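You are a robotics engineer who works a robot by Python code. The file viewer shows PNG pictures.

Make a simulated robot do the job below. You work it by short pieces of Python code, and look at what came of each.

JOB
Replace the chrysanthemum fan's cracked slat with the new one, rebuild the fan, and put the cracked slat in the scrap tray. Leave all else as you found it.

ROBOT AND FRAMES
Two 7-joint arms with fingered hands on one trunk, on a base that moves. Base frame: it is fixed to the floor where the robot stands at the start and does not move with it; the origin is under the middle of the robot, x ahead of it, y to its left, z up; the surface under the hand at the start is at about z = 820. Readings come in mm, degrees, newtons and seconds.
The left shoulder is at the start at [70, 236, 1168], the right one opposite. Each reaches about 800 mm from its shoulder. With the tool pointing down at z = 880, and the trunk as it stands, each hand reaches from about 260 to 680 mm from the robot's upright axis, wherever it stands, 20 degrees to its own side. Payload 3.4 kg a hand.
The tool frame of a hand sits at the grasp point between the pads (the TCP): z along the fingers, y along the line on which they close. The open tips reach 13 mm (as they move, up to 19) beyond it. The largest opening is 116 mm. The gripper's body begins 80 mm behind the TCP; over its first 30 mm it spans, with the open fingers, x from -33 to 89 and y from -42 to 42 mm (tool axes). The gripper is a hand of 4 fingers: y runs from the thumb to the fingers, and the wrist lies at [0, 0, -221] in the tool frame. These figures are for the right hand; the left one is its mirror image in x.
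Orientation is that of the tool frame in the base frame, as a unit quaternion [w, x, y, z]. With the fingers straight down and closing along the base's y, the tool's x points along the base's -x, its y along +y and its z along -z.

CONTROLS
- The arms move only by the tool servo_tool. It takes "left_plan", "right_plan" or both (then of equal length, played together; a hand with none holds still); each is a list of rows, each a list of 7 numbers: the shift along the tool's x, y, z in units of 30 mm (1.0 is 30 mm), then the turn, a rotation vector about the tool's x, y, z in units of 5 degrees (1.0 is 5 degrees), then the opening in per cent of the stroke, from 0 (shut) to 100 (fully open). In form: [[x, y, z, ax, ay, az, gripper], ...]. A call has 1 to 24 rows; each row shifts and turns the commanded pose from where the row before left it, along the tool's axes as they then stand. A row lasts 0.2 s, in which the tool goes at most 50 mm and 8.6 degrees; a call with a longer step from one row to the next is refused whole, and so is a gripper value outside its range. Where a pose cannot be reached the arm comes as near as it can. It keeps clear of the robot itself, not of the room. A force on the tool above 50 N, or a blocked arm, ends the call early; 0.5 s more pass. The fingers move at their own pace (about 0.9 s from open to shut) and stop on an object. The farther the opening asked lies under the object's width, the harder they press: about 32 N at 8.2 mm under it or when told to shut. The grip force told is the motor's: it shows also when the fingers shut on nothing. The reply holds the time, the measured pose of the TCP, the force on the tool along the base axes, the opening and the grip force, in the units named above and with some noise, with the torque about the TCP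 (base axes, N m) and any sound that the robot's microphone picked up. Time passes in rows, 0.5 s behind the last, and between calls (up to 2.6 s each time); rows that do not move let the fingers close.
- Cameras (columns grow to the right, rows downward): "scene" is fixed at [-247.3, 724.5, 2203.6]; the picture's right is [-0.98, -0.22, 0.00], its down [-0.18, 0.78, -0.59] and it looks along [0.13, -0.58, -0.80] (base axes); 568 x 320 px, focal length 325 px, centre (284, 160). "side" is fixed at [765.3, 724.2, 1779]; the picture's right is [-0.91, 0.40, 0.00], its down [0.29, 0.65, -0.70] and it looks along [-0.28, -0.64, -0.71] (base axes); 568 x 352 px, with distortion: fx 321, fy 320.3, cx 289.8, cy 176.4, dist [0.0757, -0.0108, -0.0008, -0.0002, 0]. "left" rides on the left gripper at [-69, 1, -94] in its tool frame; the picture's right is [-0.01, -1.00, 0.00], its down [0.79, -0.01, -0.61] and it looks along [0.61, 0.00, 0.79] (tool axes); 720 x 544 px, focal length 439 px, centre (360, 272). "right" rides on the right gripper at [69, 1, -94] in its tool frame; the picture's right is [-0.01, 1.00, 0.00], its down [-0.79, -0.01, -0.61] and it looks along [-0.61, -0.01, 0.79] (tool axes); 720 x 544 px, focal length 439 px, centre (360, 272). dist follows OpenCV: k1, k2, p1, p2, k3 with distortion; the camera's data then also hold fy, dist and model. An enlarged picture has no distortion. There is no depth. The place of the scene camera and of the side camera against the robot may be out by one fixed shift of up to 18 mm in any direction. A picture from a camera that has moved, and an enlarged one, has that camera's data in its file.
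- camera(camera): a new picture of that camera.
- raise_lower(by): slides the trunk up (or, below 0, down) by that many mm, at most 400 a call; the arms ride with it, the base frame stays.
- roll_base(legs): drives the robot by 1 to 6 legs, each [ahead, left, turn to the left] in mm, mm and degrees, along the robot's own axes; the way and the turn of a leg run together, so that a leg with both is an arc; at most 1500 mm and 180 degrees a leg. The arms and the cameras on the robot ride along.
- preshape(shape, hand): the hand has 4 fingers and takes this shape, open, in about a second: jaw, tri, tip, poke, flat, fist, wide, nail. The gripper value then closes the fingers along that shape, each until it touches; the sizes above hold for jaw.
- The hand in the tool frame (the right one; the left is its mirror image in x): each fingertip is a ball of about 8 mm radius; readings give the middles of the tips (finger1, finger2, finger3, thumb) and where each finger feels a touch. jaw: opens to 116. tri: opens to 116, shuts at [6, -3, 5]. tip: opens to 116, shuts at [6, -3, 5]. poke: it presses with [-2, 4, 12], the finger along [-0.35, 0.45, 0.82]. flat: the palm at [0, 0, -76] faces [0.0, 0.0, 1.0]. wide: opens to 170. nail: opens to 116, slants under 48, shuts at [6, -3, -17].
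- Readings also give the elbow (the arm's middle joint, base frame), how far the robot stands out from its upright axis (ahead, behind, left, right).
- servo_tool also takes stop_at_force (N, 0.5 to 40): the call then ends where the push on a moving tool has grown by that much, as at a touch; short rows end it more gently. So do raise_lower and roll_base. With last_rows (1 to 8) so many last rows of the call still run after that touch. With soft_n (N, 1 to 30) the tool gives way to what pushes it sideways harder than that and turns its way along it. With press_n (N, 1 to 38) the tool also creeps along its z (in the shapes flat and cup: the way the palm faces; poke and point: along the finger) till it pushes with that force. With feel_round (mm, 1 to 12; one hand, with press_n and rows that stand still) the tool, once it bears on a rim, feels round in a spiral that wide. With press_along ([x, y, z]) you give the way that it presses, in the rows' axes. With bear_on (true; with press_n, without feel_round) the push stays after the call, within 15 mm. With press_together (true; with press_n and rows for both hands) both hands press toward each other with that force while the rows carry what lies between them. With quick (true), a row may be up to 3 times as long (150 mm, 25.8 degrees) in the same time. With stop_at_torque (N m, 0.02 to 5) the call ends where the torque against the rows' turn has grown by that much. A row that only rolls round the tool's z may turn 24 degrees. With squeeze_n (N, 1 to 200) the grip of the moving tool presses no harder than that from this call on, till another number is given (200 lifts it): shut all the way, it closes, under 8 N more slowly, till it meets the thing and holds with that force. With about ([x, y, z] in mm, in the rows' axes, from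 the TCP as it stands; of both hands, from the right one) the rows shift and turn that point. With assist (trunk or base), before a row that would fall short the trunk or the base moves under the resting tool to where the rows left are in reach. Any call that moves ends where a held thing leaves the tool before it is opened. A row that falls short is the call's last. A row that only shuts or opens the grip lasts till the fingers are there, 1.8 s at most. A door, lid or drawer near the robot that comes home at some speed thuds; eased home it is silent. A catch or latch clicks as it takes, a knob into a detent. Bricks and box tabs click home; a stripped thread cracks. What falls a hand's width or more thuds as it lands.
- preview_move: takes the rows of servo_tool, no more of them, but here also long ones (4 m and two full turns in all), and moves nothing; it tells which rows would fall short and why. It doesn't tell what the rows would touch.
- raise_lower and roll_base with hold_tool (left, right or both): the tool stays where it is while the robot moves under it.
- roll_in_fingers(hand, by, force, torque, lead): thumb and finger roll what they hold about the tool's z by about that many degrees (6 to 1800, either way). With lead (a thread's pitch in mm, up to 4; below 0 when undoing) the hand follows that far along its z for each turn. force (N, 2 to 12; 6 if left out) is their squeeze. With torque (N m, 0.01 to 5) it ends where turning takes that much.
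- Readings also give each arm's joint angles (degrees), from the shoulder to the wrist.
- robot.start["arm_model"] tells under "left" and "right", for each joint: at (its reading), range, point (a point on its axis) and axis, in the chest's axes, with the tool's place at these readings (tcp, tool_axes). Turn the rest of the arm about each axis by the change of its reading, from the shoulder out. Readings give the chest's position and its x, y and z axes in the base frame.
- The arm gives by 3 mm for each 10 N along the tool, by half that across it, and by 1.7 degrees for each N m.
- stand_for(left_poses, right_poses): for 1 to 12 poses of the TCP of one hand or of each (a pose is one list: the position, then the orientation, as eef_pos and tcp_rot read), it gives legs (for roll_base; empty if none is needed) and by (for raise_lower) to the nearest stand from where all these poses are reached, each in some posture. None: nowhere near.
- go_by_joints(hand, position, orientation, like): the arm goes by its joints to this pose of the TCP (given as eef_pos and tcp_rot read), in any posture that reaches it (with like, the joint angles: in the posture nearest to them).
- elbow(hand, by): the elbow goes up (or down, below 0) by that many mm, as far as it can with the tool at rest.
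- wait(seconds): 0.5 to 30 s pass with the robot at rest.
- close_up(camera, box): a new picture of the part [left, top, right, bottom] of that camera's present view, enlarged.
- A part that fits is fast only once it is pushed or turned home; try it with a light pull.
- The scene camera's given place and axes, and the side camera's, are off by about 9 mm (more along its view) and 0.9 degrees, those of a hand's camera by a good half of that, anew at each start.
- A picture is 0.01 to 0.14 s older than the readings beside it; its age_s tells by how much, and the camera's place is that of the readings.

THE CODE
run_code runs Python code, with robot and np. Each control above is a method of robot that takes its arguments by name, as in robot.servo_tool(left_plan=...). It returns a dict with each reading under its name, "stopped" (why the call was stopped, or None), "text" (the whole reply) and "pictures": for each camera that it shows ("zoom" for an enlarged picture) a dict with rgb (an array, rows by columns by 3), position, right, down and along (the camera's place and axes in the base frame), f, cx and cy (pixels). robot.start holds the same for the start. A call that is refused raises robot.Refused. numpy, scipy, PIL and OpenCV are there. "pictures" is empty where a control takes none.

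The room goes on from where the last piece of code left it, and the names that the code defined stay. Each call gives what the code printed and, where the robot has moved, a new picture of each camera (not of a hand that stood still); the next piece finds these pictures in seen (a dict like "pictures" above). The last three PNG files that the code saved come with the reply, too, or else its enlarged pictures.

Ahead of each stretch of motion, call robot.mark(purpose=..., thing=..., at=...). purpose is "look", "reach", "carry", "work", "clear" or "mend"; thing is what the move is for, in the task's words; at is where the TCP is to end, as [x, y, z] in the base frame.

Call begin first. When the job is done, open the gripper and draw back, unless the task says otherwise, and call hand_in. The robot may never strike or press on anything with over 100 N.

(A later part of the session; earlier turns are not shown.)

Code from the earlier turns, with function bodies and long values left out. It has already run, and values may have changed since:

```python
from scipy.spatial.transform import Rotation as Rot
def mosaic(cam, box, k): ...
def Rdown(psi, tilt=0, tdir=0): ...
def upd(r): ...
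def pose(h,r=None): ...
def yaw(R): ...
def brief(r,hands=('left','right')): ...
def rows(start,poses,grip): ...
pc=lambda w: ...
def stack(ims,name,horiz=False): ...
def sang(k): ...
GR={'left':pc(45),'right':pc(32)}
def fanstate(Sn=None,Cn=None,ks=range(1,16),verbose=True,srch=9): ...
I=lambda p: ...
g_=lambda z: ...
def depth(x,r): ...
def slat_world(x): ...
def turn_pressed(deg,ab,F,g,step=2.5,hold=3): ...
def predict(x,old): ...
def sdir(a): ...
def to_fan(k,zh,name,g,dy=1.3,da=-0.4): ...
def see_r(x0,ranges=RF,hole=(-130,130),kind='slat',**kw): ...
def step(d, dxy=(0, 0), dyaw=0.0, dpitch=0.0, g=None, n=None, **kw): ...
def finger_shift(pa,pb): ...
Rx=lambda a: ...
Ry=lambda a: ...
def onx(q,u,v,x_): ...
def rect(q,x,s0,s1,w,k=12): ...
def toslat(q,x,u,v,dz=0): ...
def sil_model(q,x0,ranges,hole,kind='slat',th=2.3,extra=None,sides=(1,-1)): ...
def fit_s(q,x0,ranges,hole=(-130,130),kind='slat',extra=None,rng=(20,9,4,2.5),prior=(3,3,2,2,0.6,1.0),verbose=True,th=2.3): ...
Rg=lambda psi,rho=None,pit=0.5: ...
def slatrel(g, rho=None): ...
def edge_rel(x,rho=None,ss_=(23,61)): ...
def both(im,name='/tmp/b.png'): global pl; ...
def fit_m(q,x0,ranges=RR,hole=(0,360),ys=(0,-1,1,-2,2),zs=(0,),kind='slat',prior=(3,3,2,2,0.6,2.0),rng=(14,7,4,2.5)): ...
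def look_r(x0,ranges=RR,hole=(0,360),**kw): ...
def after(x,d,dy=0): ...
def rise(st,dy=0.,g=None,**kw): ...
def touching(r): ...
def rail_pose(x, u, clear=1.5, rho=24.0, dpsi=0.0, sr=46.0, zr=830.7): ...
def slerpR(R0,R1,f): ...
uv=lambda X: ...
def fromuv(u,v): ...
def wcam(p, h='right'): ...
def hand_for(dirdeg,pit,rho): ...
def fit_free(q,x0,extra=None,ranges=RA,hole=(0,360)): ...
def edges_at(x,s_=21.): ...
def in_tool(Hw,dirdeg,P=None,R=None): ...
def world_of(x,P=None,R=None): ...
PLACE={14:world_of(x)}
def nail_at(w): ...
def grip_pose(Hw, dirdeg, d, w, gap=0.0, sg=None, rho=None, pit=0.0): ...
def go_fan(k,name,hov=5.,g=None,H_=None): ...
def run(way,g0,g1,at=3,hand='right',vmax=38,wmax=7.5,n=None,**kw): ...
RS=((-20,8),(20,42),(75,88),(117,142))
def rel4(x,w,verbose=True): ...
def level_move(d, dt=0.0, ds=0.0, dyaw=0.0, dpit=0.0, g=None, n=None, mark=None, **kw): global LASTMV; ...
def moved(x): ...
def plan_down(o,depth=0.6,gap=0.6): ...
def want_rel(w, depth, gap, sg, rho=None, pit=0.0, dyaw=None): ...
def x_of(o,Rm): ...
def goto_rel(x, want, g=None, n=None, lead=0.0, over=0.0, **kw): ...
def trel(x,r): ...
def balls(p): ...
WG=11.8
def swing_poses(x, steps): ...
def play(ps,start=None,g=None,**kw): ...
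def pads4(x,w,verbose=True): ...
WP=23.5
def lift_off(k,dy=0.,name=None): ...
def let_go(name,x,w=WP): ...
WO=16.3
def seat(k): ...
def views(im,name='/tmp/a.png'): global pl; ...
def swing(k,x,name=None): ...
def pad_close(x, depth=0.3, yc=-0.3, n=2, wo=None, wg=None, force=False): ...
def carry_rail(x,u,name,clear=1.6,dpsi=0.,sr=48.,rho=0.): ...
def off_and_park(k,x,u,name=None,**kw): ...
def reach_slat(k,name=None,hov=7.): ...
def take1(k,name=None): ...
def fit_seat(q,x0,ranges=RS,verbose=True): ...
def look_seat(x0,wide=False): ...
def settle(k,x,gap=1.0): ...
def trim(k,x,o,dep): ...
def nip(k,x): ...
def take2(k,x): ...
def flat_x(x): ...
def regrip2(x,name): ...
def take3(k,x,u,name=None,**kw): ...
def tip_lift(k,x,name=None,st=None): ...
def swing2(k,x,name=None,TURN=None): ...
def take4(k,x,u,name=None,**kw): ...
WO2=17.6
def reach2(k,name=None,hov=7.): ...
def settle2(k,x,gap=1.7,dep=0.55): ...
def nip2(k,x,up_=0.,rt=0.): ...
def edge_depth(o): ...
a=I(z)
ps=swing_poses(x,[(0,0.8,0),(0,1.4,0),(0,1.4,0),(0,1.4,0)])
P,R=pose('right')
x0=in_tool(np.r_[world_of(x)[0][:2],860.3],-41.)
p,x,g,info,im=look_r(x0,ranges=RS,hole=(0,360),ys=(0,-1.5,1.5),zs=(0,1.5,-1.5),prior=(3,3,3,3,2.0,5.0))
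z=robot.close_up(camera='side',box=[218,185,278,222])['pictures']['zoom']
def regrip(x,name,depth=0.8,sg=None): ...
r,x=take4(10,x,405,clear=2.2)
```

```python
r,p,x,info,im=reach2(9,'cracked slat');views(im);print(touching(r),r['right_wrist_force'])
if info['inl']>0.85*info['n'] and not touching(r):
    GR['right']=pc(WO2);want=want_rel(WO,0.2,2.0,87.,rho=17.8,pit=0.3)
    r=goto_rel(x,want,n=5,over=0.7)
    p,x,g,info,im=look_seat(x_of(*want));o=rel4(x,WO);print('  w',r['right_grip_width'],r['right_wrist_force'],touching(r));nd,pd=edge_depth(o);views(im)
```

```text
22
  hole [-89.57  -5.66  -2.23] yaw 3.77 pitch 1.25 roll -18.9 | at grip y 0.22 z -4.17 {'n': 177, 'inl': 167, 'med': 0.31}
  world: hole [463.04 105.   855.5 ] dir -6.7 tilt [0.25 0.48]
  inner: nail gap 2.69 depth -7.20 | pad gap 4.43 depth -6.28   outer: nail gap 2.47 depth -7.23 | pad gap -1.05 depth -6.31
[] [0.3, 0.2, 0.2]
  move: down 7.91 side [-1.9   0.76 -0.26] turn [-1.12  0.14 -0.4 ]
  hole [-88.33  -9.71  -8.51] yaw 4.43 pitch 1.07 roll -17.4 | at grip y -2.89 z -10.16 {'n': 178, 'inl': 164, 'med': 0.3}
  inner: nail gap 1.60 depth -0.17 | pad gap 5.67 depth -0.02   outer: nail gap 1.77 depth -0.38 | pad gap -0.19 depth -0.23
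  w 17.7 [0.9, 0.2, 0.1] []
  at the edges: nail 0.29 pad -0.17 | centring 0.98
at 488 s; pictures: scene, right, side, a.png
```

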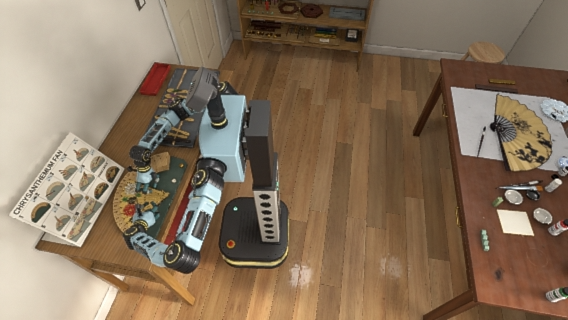

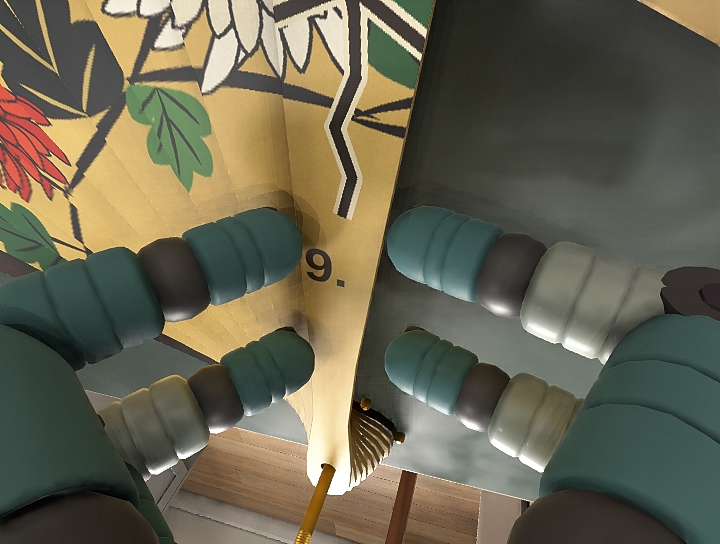

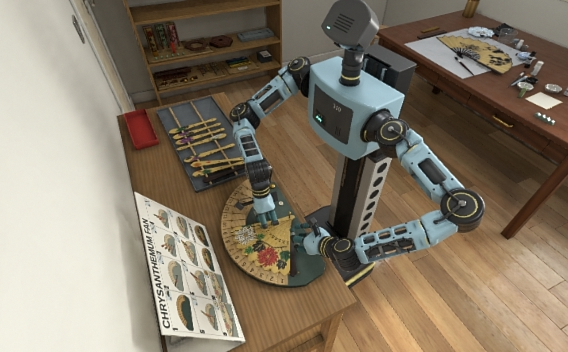

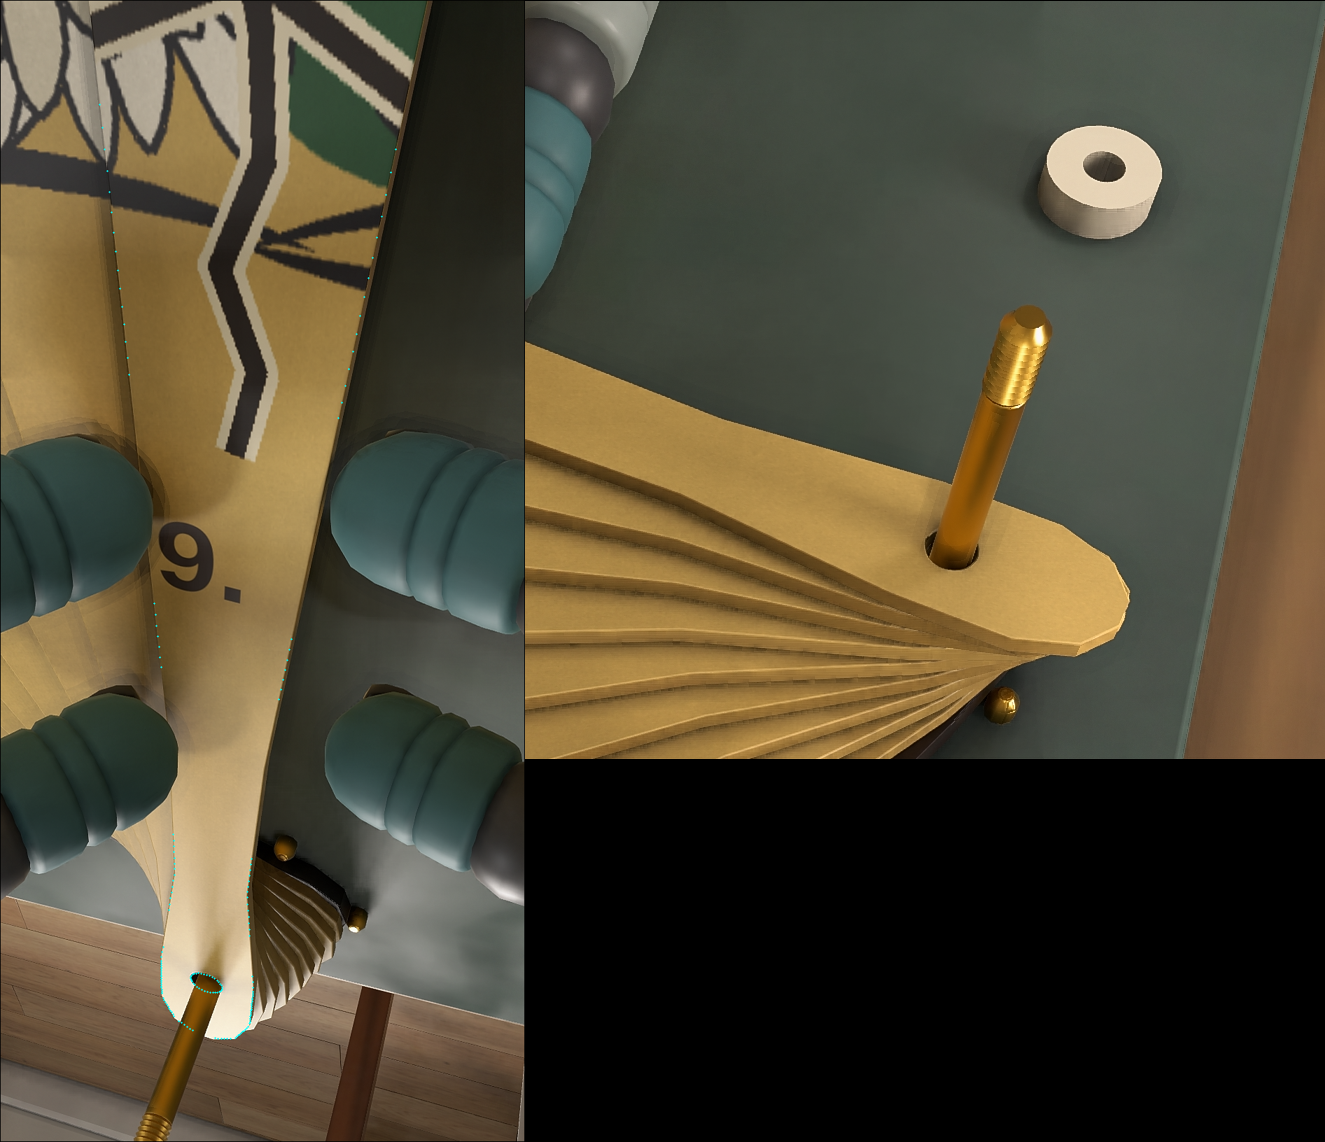

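```python
r,x,o,im=nip2(9,x,-0.25,0.15);edge_depth(o);views(im);print(r['right_touch'])
```

```text
hole [-88.51  -9.75  -8.78] yaw 4.20 pitch 0.92 roll -18.7 | at grip y -3.26 z -10.20 {'n': 178, 'inl': 167, 'med': 0.31}
  inner: nail gap -0.81 depth 0.53 | pad gap 3.81 depth -0.11   outer: nail gap -0.82 depth 0.22 | pad gap -1.87 depth -0.43
  touches in slat frame [[110.1, 10.3, -0.4], None, [69.0, -7.9, -0.8], None]
   None w 13.4 g 2.4 F [-0.37, -0.28, 0.27] [[19.2, 14.3, -18.1], [-18.9, 13.6, -19.2], [-18.7, -14.0, -18.6], [18.6, -13.8, -18.6]]
  at the edges: nail 0.10 pad 0.20 | centring 0.52
[[20.5, 8.5, -15.0], None, [-19.1, -11.9, -8.9], None]
at 490 s; pictures: scene, right, side, a.png
```

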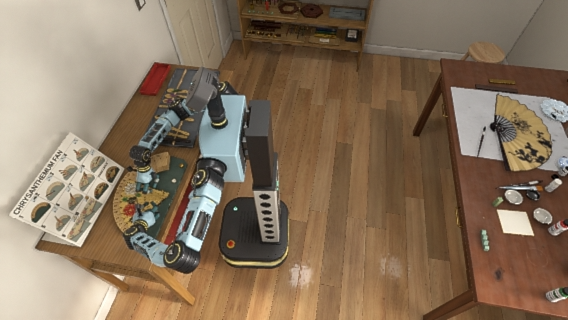

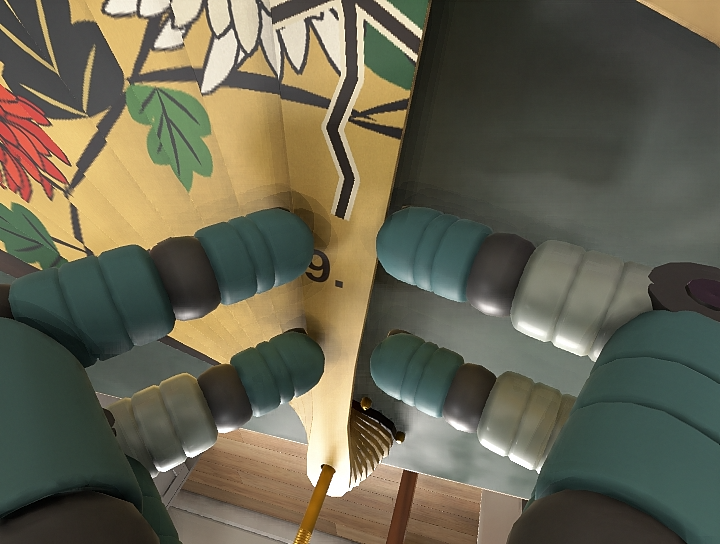

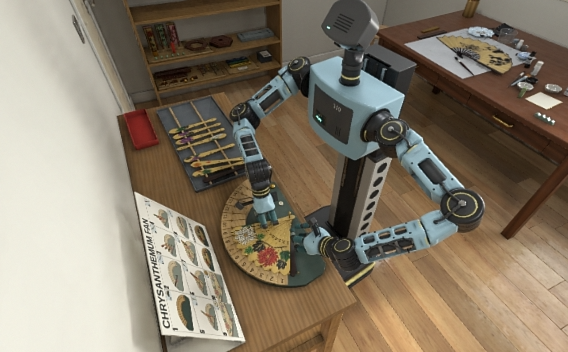

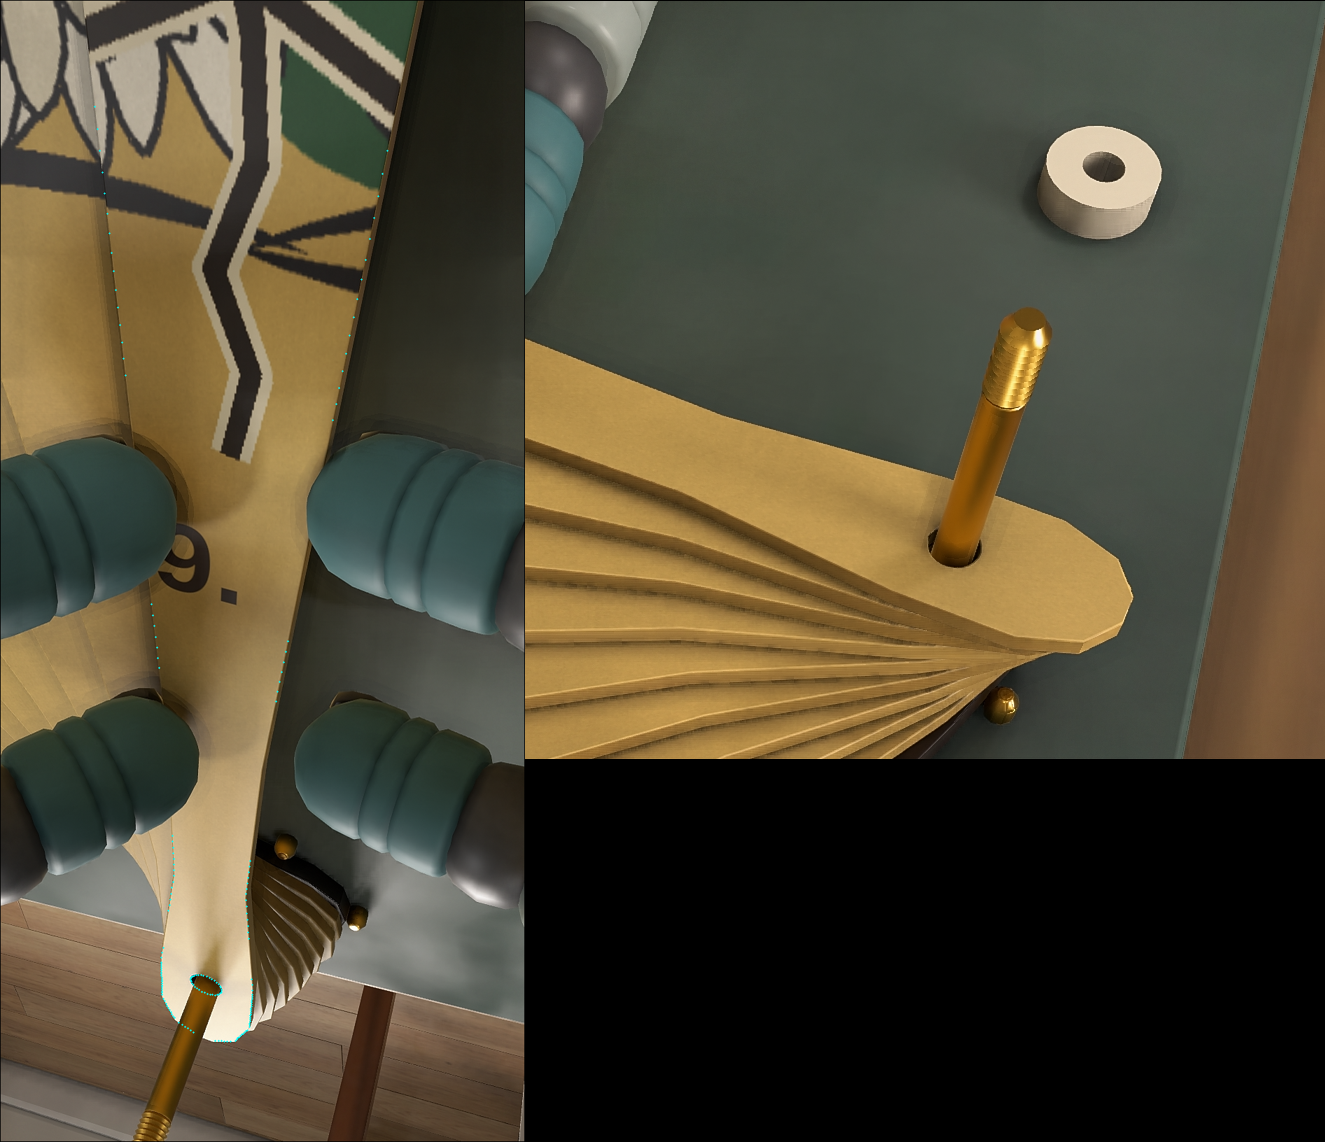

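```python
r=level_move(0.9,dt=-0.1,n=2,g=pc(WO2))
p,x,g,info,im=look_seat(moved(x));o=rel4(x,WO);print(touching(r),r['right_wrist_force'],r['right_grip_width']);nd,pd=edge_depth(o)
if info['inl']>0.8*info['n'] and 0.55<nd<1.35 and 0.7<o[:,0].mean()<2.0:
    r,x,o,im=nip2(9,x);edge_depth(o);print(r['right_touch'])
views(im)
```

```text
hole [-88.35 -10.04 -10.33] yaw 4.38 pitch 0.90 roll -17.5 | at grip y -3.29 z -11.71 {'n': 178, 'inl': 165, 'med': 0.31}
  inner: nail gap 1.72 depth 1.47 | pad gap 5.55 depth 1.64   outer: nail gap 1.82 depth 1.17 | pad gap -0.24 depth 1.34
[2] [-0.5, -0.8, 1.8] 18.1
  at the edges: nail 1.91 pad 1.42 | centring 1.03
at 491 s; pictures: scene, right, side, a.png
```

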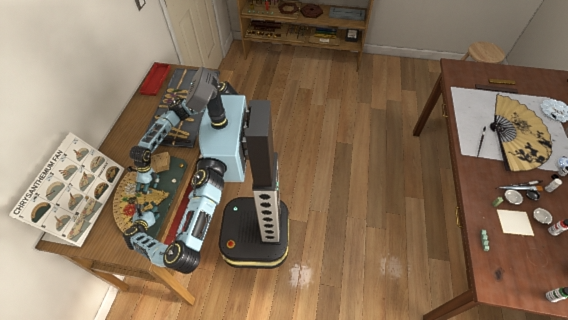

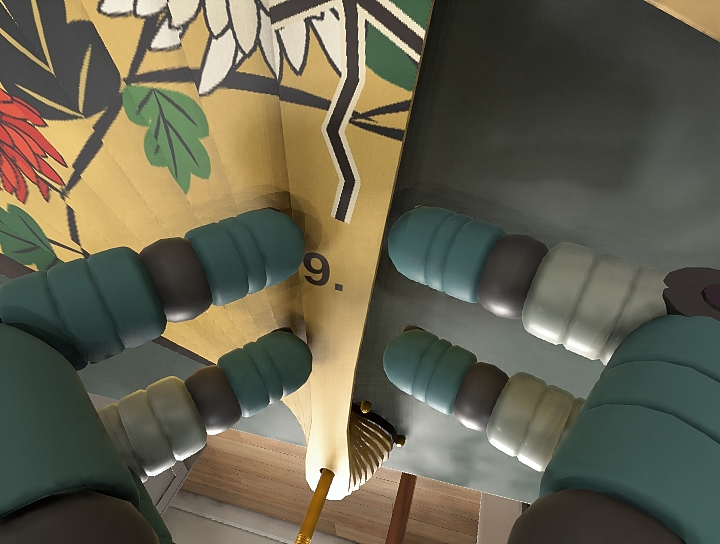

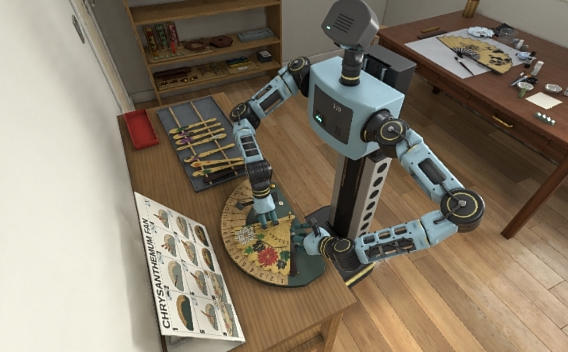

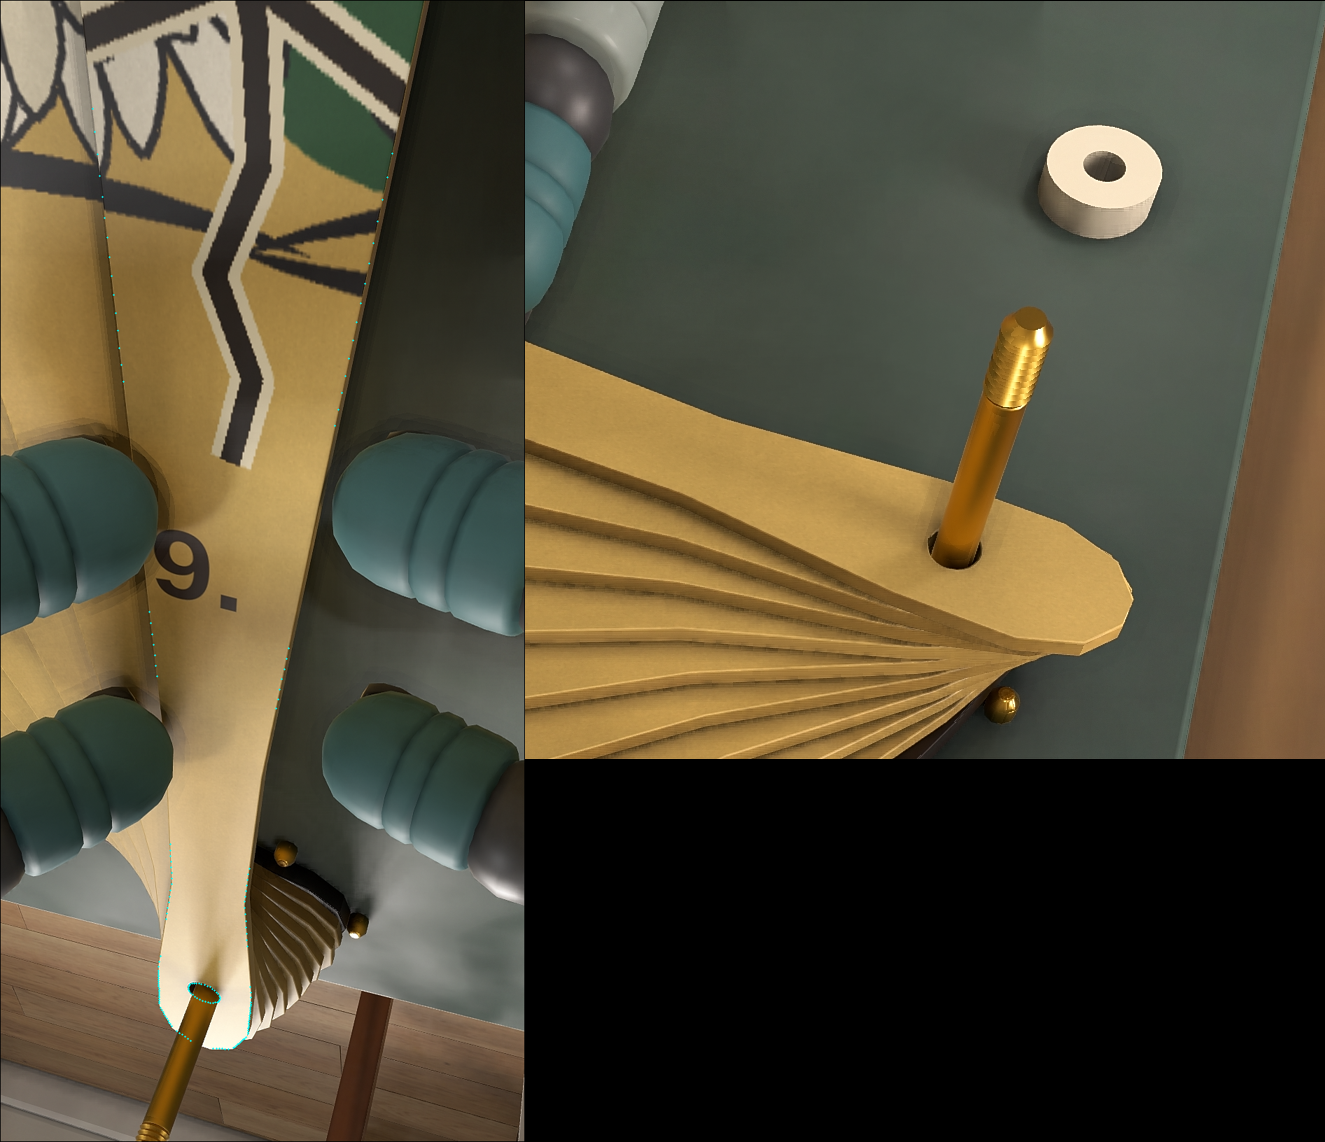

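```python
def nip3(k,x,up_=0.,rt=0.):
    P,R=pose('right');ex=np.array([R[0,0],R[1,0],0]);ex/=np.linalg.norm(ex);lf=np.cross([0,0,1.],ex);d=R.T@(-rt*lf+np.array([0,0,up_]))
    r=play([(d,np.eye(3))]*5,g=[GR['right']]*1+[pc(WG)]*4)
    p,x,g,info,im=look_seat(x-np.r_[d*0.6,0,0,0]+[0,0.2,-0.3,-0.1,-0.1,-0.2]);o=rel4(x,WG);trel(x,r)
    print('  ',r['stopped'],'w',r['right_grip_width'],'g',r['right_grasp_force'],'F',r.get('right_mean force'),r['right_fingertips'])
    return r,x,o,im
r,x,o,im=nip3(9,x,0.85,0.8);edge_depth(o);print(r['right_touch']);views(im)
```

```text
hole [-87.59  -9.25  -9.74] yaw 4.11 pitch 1.51 roll -18.9 | at grip y -2.97 z -12.05 {'n': 176, 'inl': 151, 'med': 0.44}
  hole [-88.32  -9.29  -9.37] yaw 4.03 pitch 0.85 roll -18.1 | at grip y -3.08 z -10.67 {'n': 176, 'inl': 168, 'med': 0.3}
  inner: nail gap -0.42 depth 1.00 | pad gap 3.45 depth 0.09   outer: nail gap -0.56 depth 0.71 | pad gap -2.10 depth -0.21
  touches in slat frame [[109.2, 10.0, -0.8], None, [71.0, -7.7, -1.1], [105.9, -9.7, -1.4]]
   None w 13.9 g 2.7 F [-0.2, -0.03, 0.62] [[19.2, 14.9, -18.2], [-18.0, 13.0, -18.5], [-18.8, -13.6, -18.1], [19.1, -14.5, -17.9]]
  at the edges: nail 0.69 pad 0.50 | centring 0.77
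[[19.9, 8.2, -15.7], None, [-16.9, -11.4, -9.9], [18.0, -10.9, -10.1]]
at 492 s; pictures: scene, right, side, a.png
```

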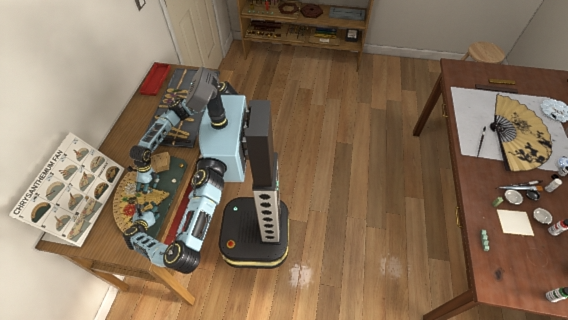

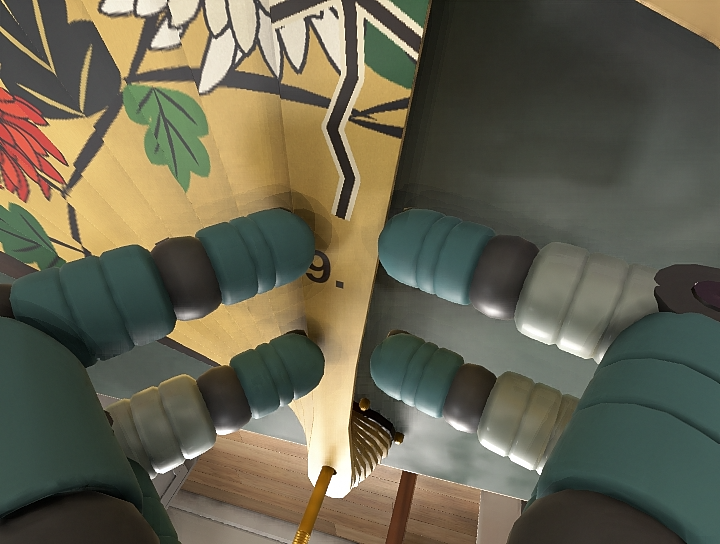

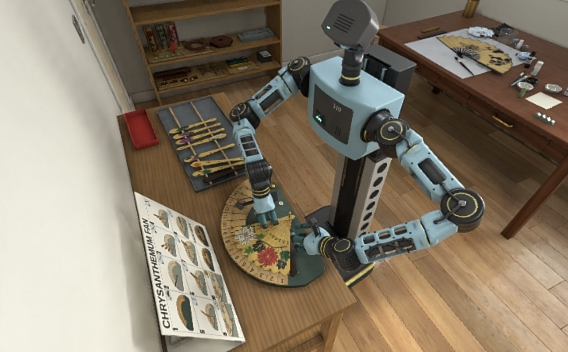

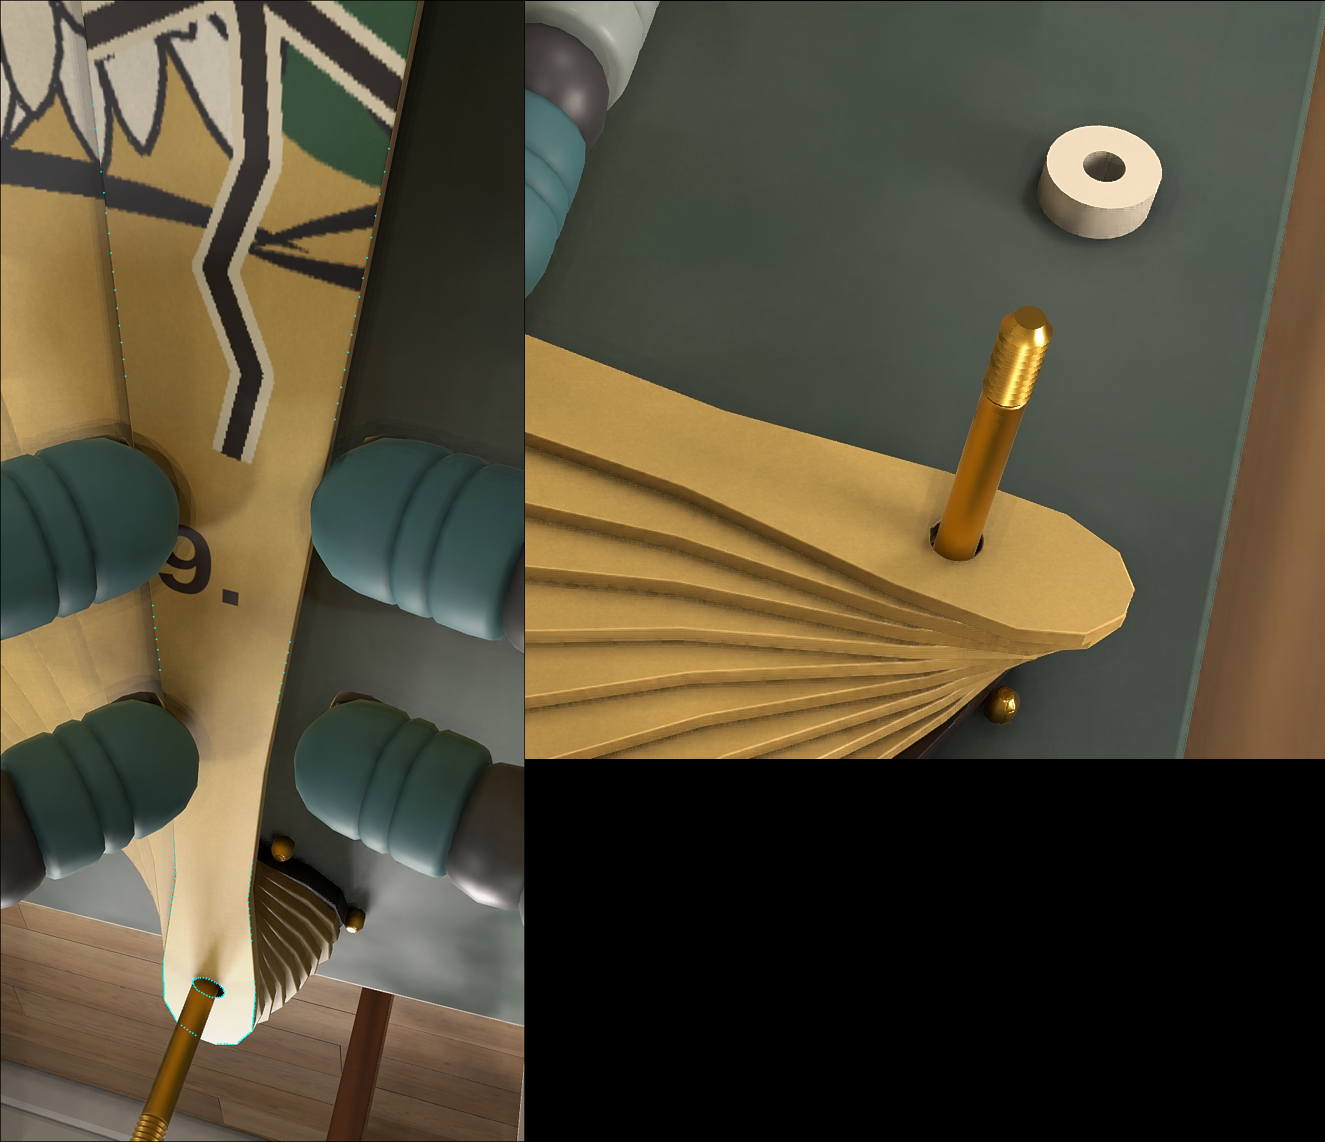

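```python
NM='cracked slat'
r,x,info,im=tip_lift(9,x,NM,st=[(0.4,0.0,0.2),(1.2,0.0,0.5),(2.5,0.0,0.9),(4.2,0.,1.3),(5.7,0.,1.5),(6.5,0.,1.5)]);views(im)
P,R=pose('right');Rm=R@Rot.from_euler('ZYX',x[3:6],degrees=True).as_matrix();pit=np.degrees(np.arcsin(Rm[2,0]))
assert r['stopped'] is None and pit>5.5 and len(touching(r))>=2 and info['inl']>0.8*info['n']
r,x,info,im=swing2(9,x,NM,TURN=-25.2);views(im)
Hw,dr=world_of(x)
assert info['inl']>0.8*info['n'] and abs(dr-(sang(12)+0.3))<1.3 and x[5]>-26
r,x=take4(9,x,450,NM,clear=1.6)
PLACE['old']=PLACE.pop(9)
```

```text
lift: None [0, 2, 3] [0.2, 0.2, -0.8] w 13.3 g 2.7
  hole [-87.52  -8.41  -8.11] yaw 3.42 pitch 1.58 roll -19.6 | at grip y -3.20 z -10.53 {'n': 176, 'inl': 159, 'med': 0.3}
  inner: nail gap -0.39 depth 0.41 | pad gap 3.57 depth 0.21   outer: nail gap -0.75 depth 0.64 | pad gap -1.76 depth 0.44
  world: hole [461.41 103.83 859.6 ] dir -6.2 tilt [7.55 2.07]
  touches in slat frame [[107.5, 10.9, -1.2], None, [73.3, -8.6, -1.5], [106.7, -11.7, -0.6]]
  swing -25.2: None [0, 2, 3] [0.0, 0.4, 1.4] w 13.1
  hole [-86.17 -11.62 -10.69] yaw 5.22 pitch 0.12 roll -23.4 | at grip y -3.78 z -10.87 {'n': 176, 'inl': 169, 'med': 0.25}
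  inner: nail gap -1.03 depth 1.16 | pad gap 4.28 depth 2.65   outer: nail gap -0.66 depth -0.14 | pad gap -1.77 depth 1.35
  world: hole [465.59 105.8  859.81] dir -32.5 tilt [2.16 6.21]
  hole [-87.66   0.04 -14.66] yaw -0.27 pitch 0.78 roll -1.1 | at grip y -0.37 z -15.86 {'n': 180, 'inl': 173, 'med': 0.32}
  inner: left gap 4.90 depth -0.99 | right gap 4.40 depth -0.22   outer: left gap 1.88 depth -0.47 | right gap 1.71 depth 0.30
  world: hole [465.24 105.84 857.15] dir -32.3 tilt [2.69 0.69]
  hole [-87.48   0.45 -16.17] yaw -0.25 pitch 0.43 roll -1.1 | at grip y 0.06 z -16.82 {'n': 180, 'inl': 171, 'med': 0.35}
  touches in slat frame [[106.4, 8.8, 0.6], [69.3, 7.1, 0.0], [68.9, -8.3, -0.9], [106.1, -10.5, -0.6]]
  corr False [0.  0.3 0.6] w 17.1 g 6.0 F [0.27, 0.56, 0.12] [0, 1, 2, 3]
  hole [-88.39  -0.34 -14.57] yaw 0.31 pitch 0.99 roll -0.5 | at grip y 0.13 z -16.11 {'n': 182, 'inl': 169, 'med': 0.34}
  world: hole [465.13 105.46 895.93] dir -32.8 tilt [2.89 0.06]
target [ 645.33 -644.31  820.  ] 23
t 506.7 stopped None
  right [ 646.  -645.9  821.9] yaw 5.27 z [-0.016, 0.003, -1.0] F [0.0, -0.5, 5.2] T [0.0, -0.05, 0.0] w 14.5 g 5.1
    tips [[18.7, 13.8, -18.9], [-19.0, 12.1, -20.0], [-19.0, -13.1, -20.1], [19.3, -16.0, -18.3]] q [51.8, 71.7, -60.2, 45.7, -93.4, 78.2, -113.8]
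  | right_touch: [[18.7, 9.4, -14.0], -, [-17.7, -8.4, -12.8], [18.9, -10.2, -13.4]]
  | right joints allow a turn about the tool's z of: [280.0, -50.0]
  hole [-85.48  -1.04 -10.35] yaw 0.54 pitch 1.08 roll -0.8 | at grip y -0.24 z -11.96 {'n': 182, 'inl': 176, 'med': 0.31}
  world: hole [ 560.96 -652.75  833.61] dir 4.7 tilt [0.17 0.59]
  hole [-85.29   0.54 -10.83] yaw 0.34 pitch 1.16 roll -0.8 | at grip y 1.05 z -12.56 {'n': 182, 'inl': 177, 'med': 0.29}
  world: hole [ 561.25 -652.46  833.49] dir 4.9 tilt [0.04 0.34]
  inner: left gap 6.26 depth -4.34 | right gap 3.39 depth -3.75   outer: left gap 3.64 depth -3.58 | right gap 0.30 depth -2.98
t 509.2 stopped None
  right [ 645.9 -644.   821. ] yaw 5.28 z [-0.02, 0.007, -1.0] F [-0.3, -0.6, 0.0] T [-0.03, -0.01, 0.01] w 24.2 g 0.1
    tips [[19.1, 18.4, -18.1], [-18.8, 19.3, -18.4], [-19.2, -20.2, -16.6], [19.3, -20.0, -18.9]] q [51.6, 72.1, -60.2, 46.5, -93.2, 78.2, -113.3]
  | left_mean force: [0.01, -0.32, 0.08]
  | right_mean force: [0.0, 0.02, 1.0]
  | right joints allow a turn about the tool's z of: [280.0, -50.0]
(array([ 561.25, -652.46,  833.49]), np.float64(4.927189510937217)) [450.3  -44.34]
at 509 s; pictures: scene, right, side, a.png
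```

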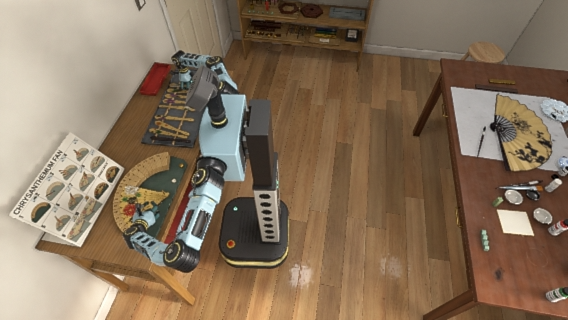

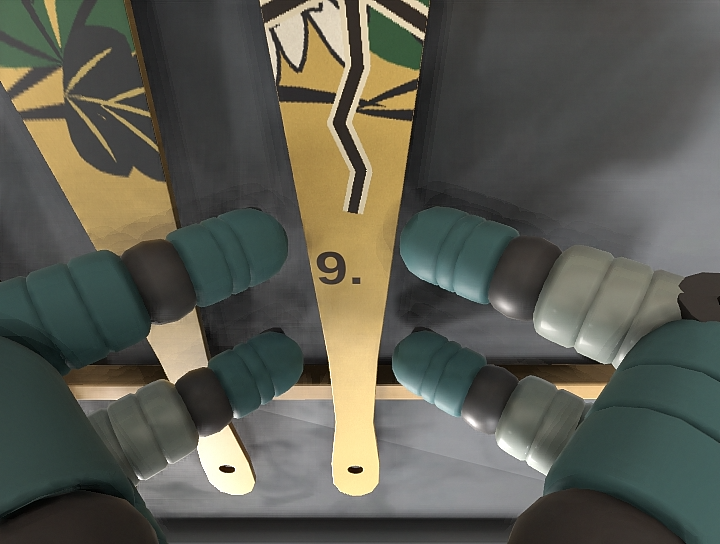

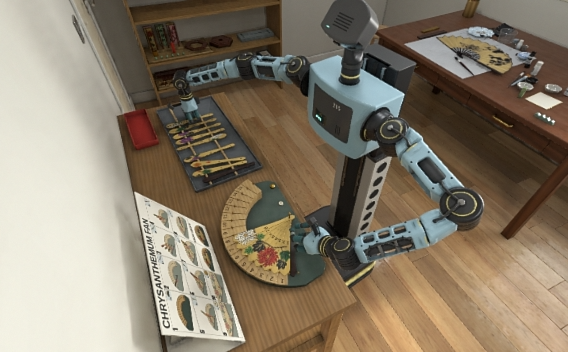

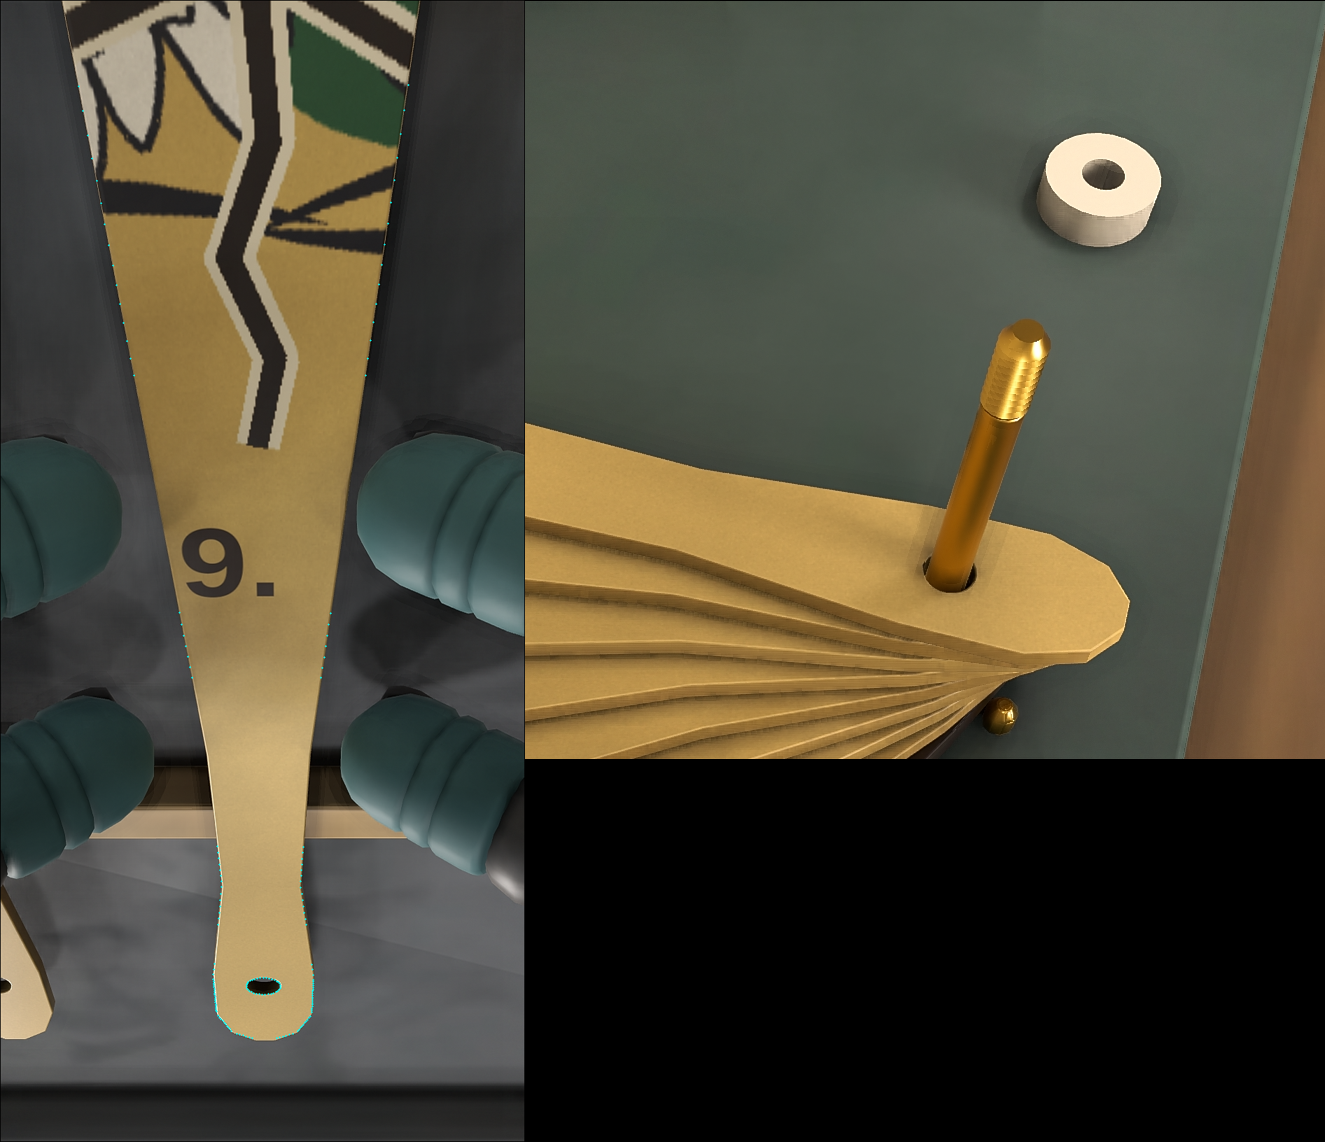

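```python
Tn_=mosaic('side',[150,95,270,195],6);I(Tn_).save('/tmp/b.png')
st,Sn,Cn=fanstate(ks=range(1,9));stack([I(Sn),I(Cn)],'/tmp/c.png',True)
PLACE[9]=(np.array([737.8,-449.,833.6]),185.5)
for k in PLACE: print(k,np.round(PLACE[k][0],1),round(float(PLACE[k][1]),1),uv(np.array(PLACE[k][0])).round(1))
def pad_pose(Hw,dr,depth=0.8,sg=87.5,zb=-16.2):
    R=Rdown(dr);return np.array(Hw)-R@np.array([-sg,-0.3,zb-depth]),R
def turn_path(P0,R0,P1,R1,dpsi,lift=26.,n=24,hov=None):
    # lift first, then shift and turn about the upright together
    v=np.r_[0,0.5,np.ones(n-3),0.55];f=np.cumsum(v)/v.sum();out=[]
    Rres=Rot.from_matrix((Rot.from_rotvec([0,0,np.radians(dpsi)]).as_matrix()@R0).T@R1).as_rotvec()
    for i in range(n):
        a=f[i];s=a*a*(3-2*a);zt=max(P0[2]+lift,P1[2])
        z=P0[2]+min(1,(i+1)/2.2)*(zt-P0[2])+(P1[2]-zt)*np.clip((i-(n-7))/6,0,1)
        out.append((np.r_[P0[:2]+(P1[:2]-P0[:2])*s,z],Rot.from_rotvec([0,0,np.radians(dpsi*a)]).as_matrix()@R0@Rot.from_rotvec(Rres*a).as_matrix()))
    return out
P,R=pose('right');Pn,Rn=pad_pose(*PLACE[9]);dpsi=185.5-360-yaw(R);print(Pn,dpsi)
ps=turn_path(P,R,Pn+[0,0,16],Rn,dpsi);pl_=rows((P,R),ps,GR['right']);print(max(np.linalg.norm(a[3:6])*5 for a in pl_))
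print(robot.preview_move(right_plan=pl_)['text'])
```

```text
1 
2 s87:(-1.3,0.2,0.5)
3 s158:(-1.0,0.4,0.0)
4 s148:(-1.0,0.5,0.3) s168:(-0.9,0.5,0.2) s178:(-1.0,0.6,0.2) s188:(-0.9,0.6,0.1)
5 s87:(-1.0,0.4,0.3) s158:(-1.0,1.1,0.1) s168:(-1.0,1.2,0.1) s178:(-1.1,1.5,0.0)
6 s87:(-1.1,0.2,0.3) s168:(-1.0,0.7,0.1) s178:(-0.9,0.7,0.2) s188:(-1.0,0.6,-0.0)
7 s86:(-1.0,0.0,0.4) s168:(-1.0,0.7,0.1) s178:(-1.0,0.8,0.2) s188:(-0.9,0.8,0.1)
8 s86:(-0.9,0.4,0.3) s168:(-0.9,1.3,0.0) s178:(-0.9,1.4,0.0) s187:(-0.9,1.5,0.1)
14 [ 521.3 -261.2  833.5] -3.0 [ 57. -49.]
13 [ 534.1 -386.2  834.5] 5.1 [182.7 -47.5]
12 [ 544.9 -515.9  833.7] 4.6 [312.9 -48.3]
11 [ 547.7 -561.1  833.6] 5.4 [358.1 -49.6]
10 [ 558.7 -606.7  832.8] 5.3 [404.5 -42.8]
old [ 561.3 -652.5  833.5] 4.9 [450.3 -44.3]
9 [ 737.8 -449.   833.6] 185.5 [263.5 149.8]
[ 650.67 -457.09  816.6 ] -179.7777701526903
8.153151587045965
every row is in reach
right fingertips at the last pose, as now bent (base frame): [[629.0, -439.0, 850.0], [667.0, -435.0, 850.0], [671.0, -474.0, 849.0], [633.0, -478.0, 850.0]]
at 509 s; pictures: scene, side, b.png, c.png
```

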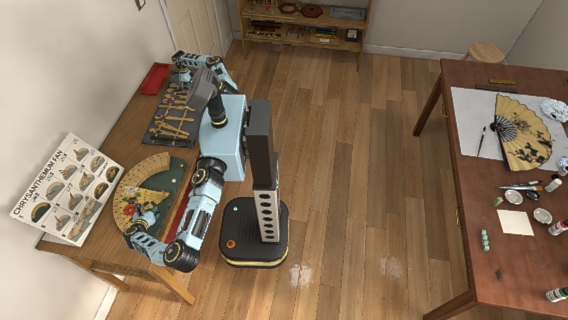

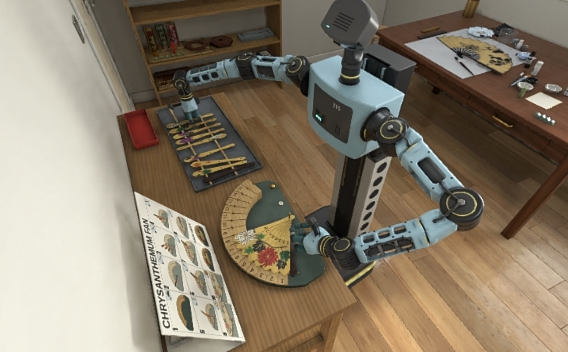

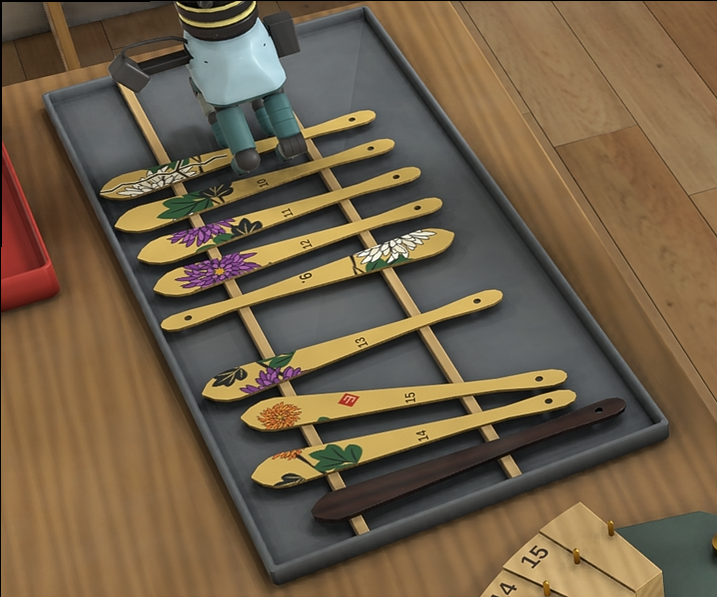

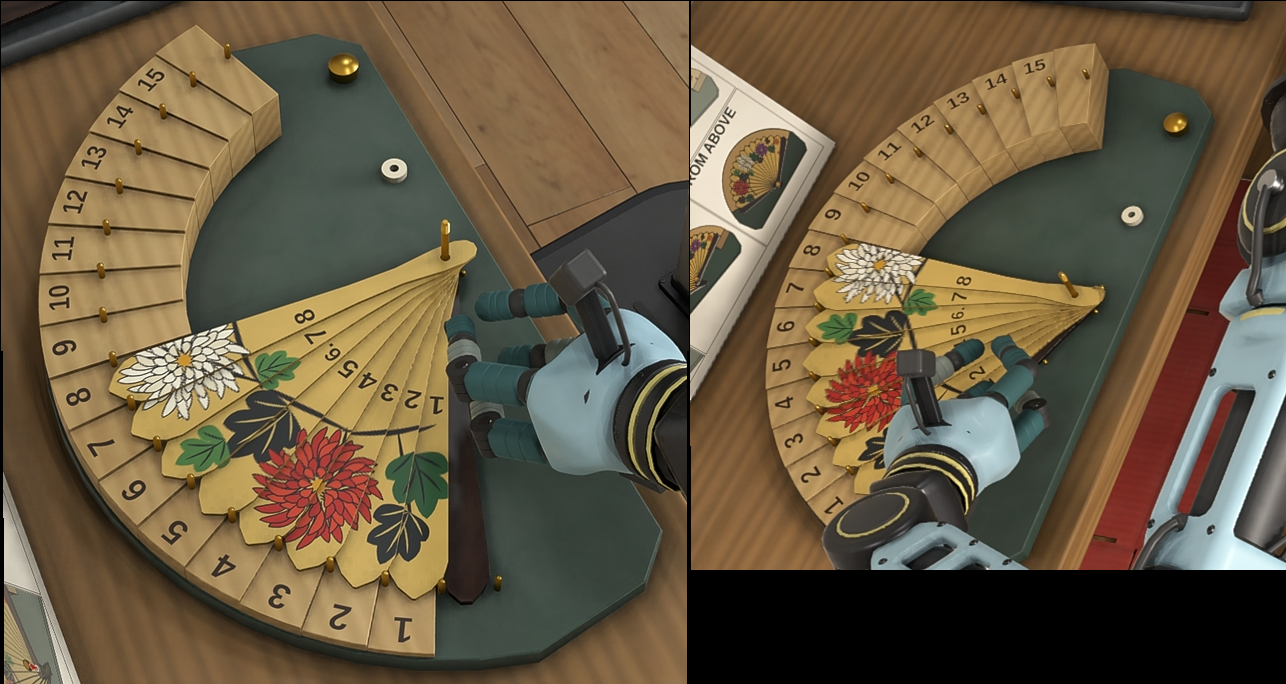

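```python
robot.mark(purpose='reach',thing='new slat',at=Pn.tolist())
r=upd(robot.servo_tool(right_plan=pl_,squeeze_n=6));brief(r,('right',))
def look_rail(x0,wide=True):
    p,x,g,info,im=look_r(x0,ranges=RS,hole=(0,360),ys=(0,-1.5,1.5,-3,3,-4.5,4.5) if wide else (0,-1,1),zs=(0,2,-2) if wide else (0,1,-1),prior=(4,4,3,3,1.0,2.0))
    slat_world(x);return p,x,info,im
p,x,info,im=look_rail(in_tool(*PLACE[9]));pads4(x,WP);views(im)
```

```text
t 514.5 stopped None
  right [ 649.9 -455.3  832.4] yaw -174.16 z [-0.006, -0.004, -1.0] F [-0.1, -0.8, -0.7] T [-0.01, -0.03, -0.01] w 24.2 g 0.1
    tips [[19.1, 18.4, -18.1], [-18.8, 19.3, -18.4], [-19.2, -20.2, -16.6], [19.3, -20.0, -18.9]] q [45.9, 75.3, -57.1, 88.3, -100.1, 79.8, 105.1]
  | right joints allow a turn about the tool's z of: [60.0, -270.0]
  hole [-91.68  -7.77  -1.4 ] yaw 1.18 pitch -0.18 roll -0.2 | at grip y -5.89 z -1.11 {'n': 182, 'inl': 170, 'med': 0.31}
  world: hole [ 741.9  -453.69  833.26] dir -175.3 tilt [0.17 0.03]
  inner: left gap -1.42 depth -15.09 | right gap 10.10 depth -14.92   outer: left gap -3.49 depth -15.22 | right gap 6.47 depth -15.05
at 515 s; pictures: scene, right, side, a.png
```

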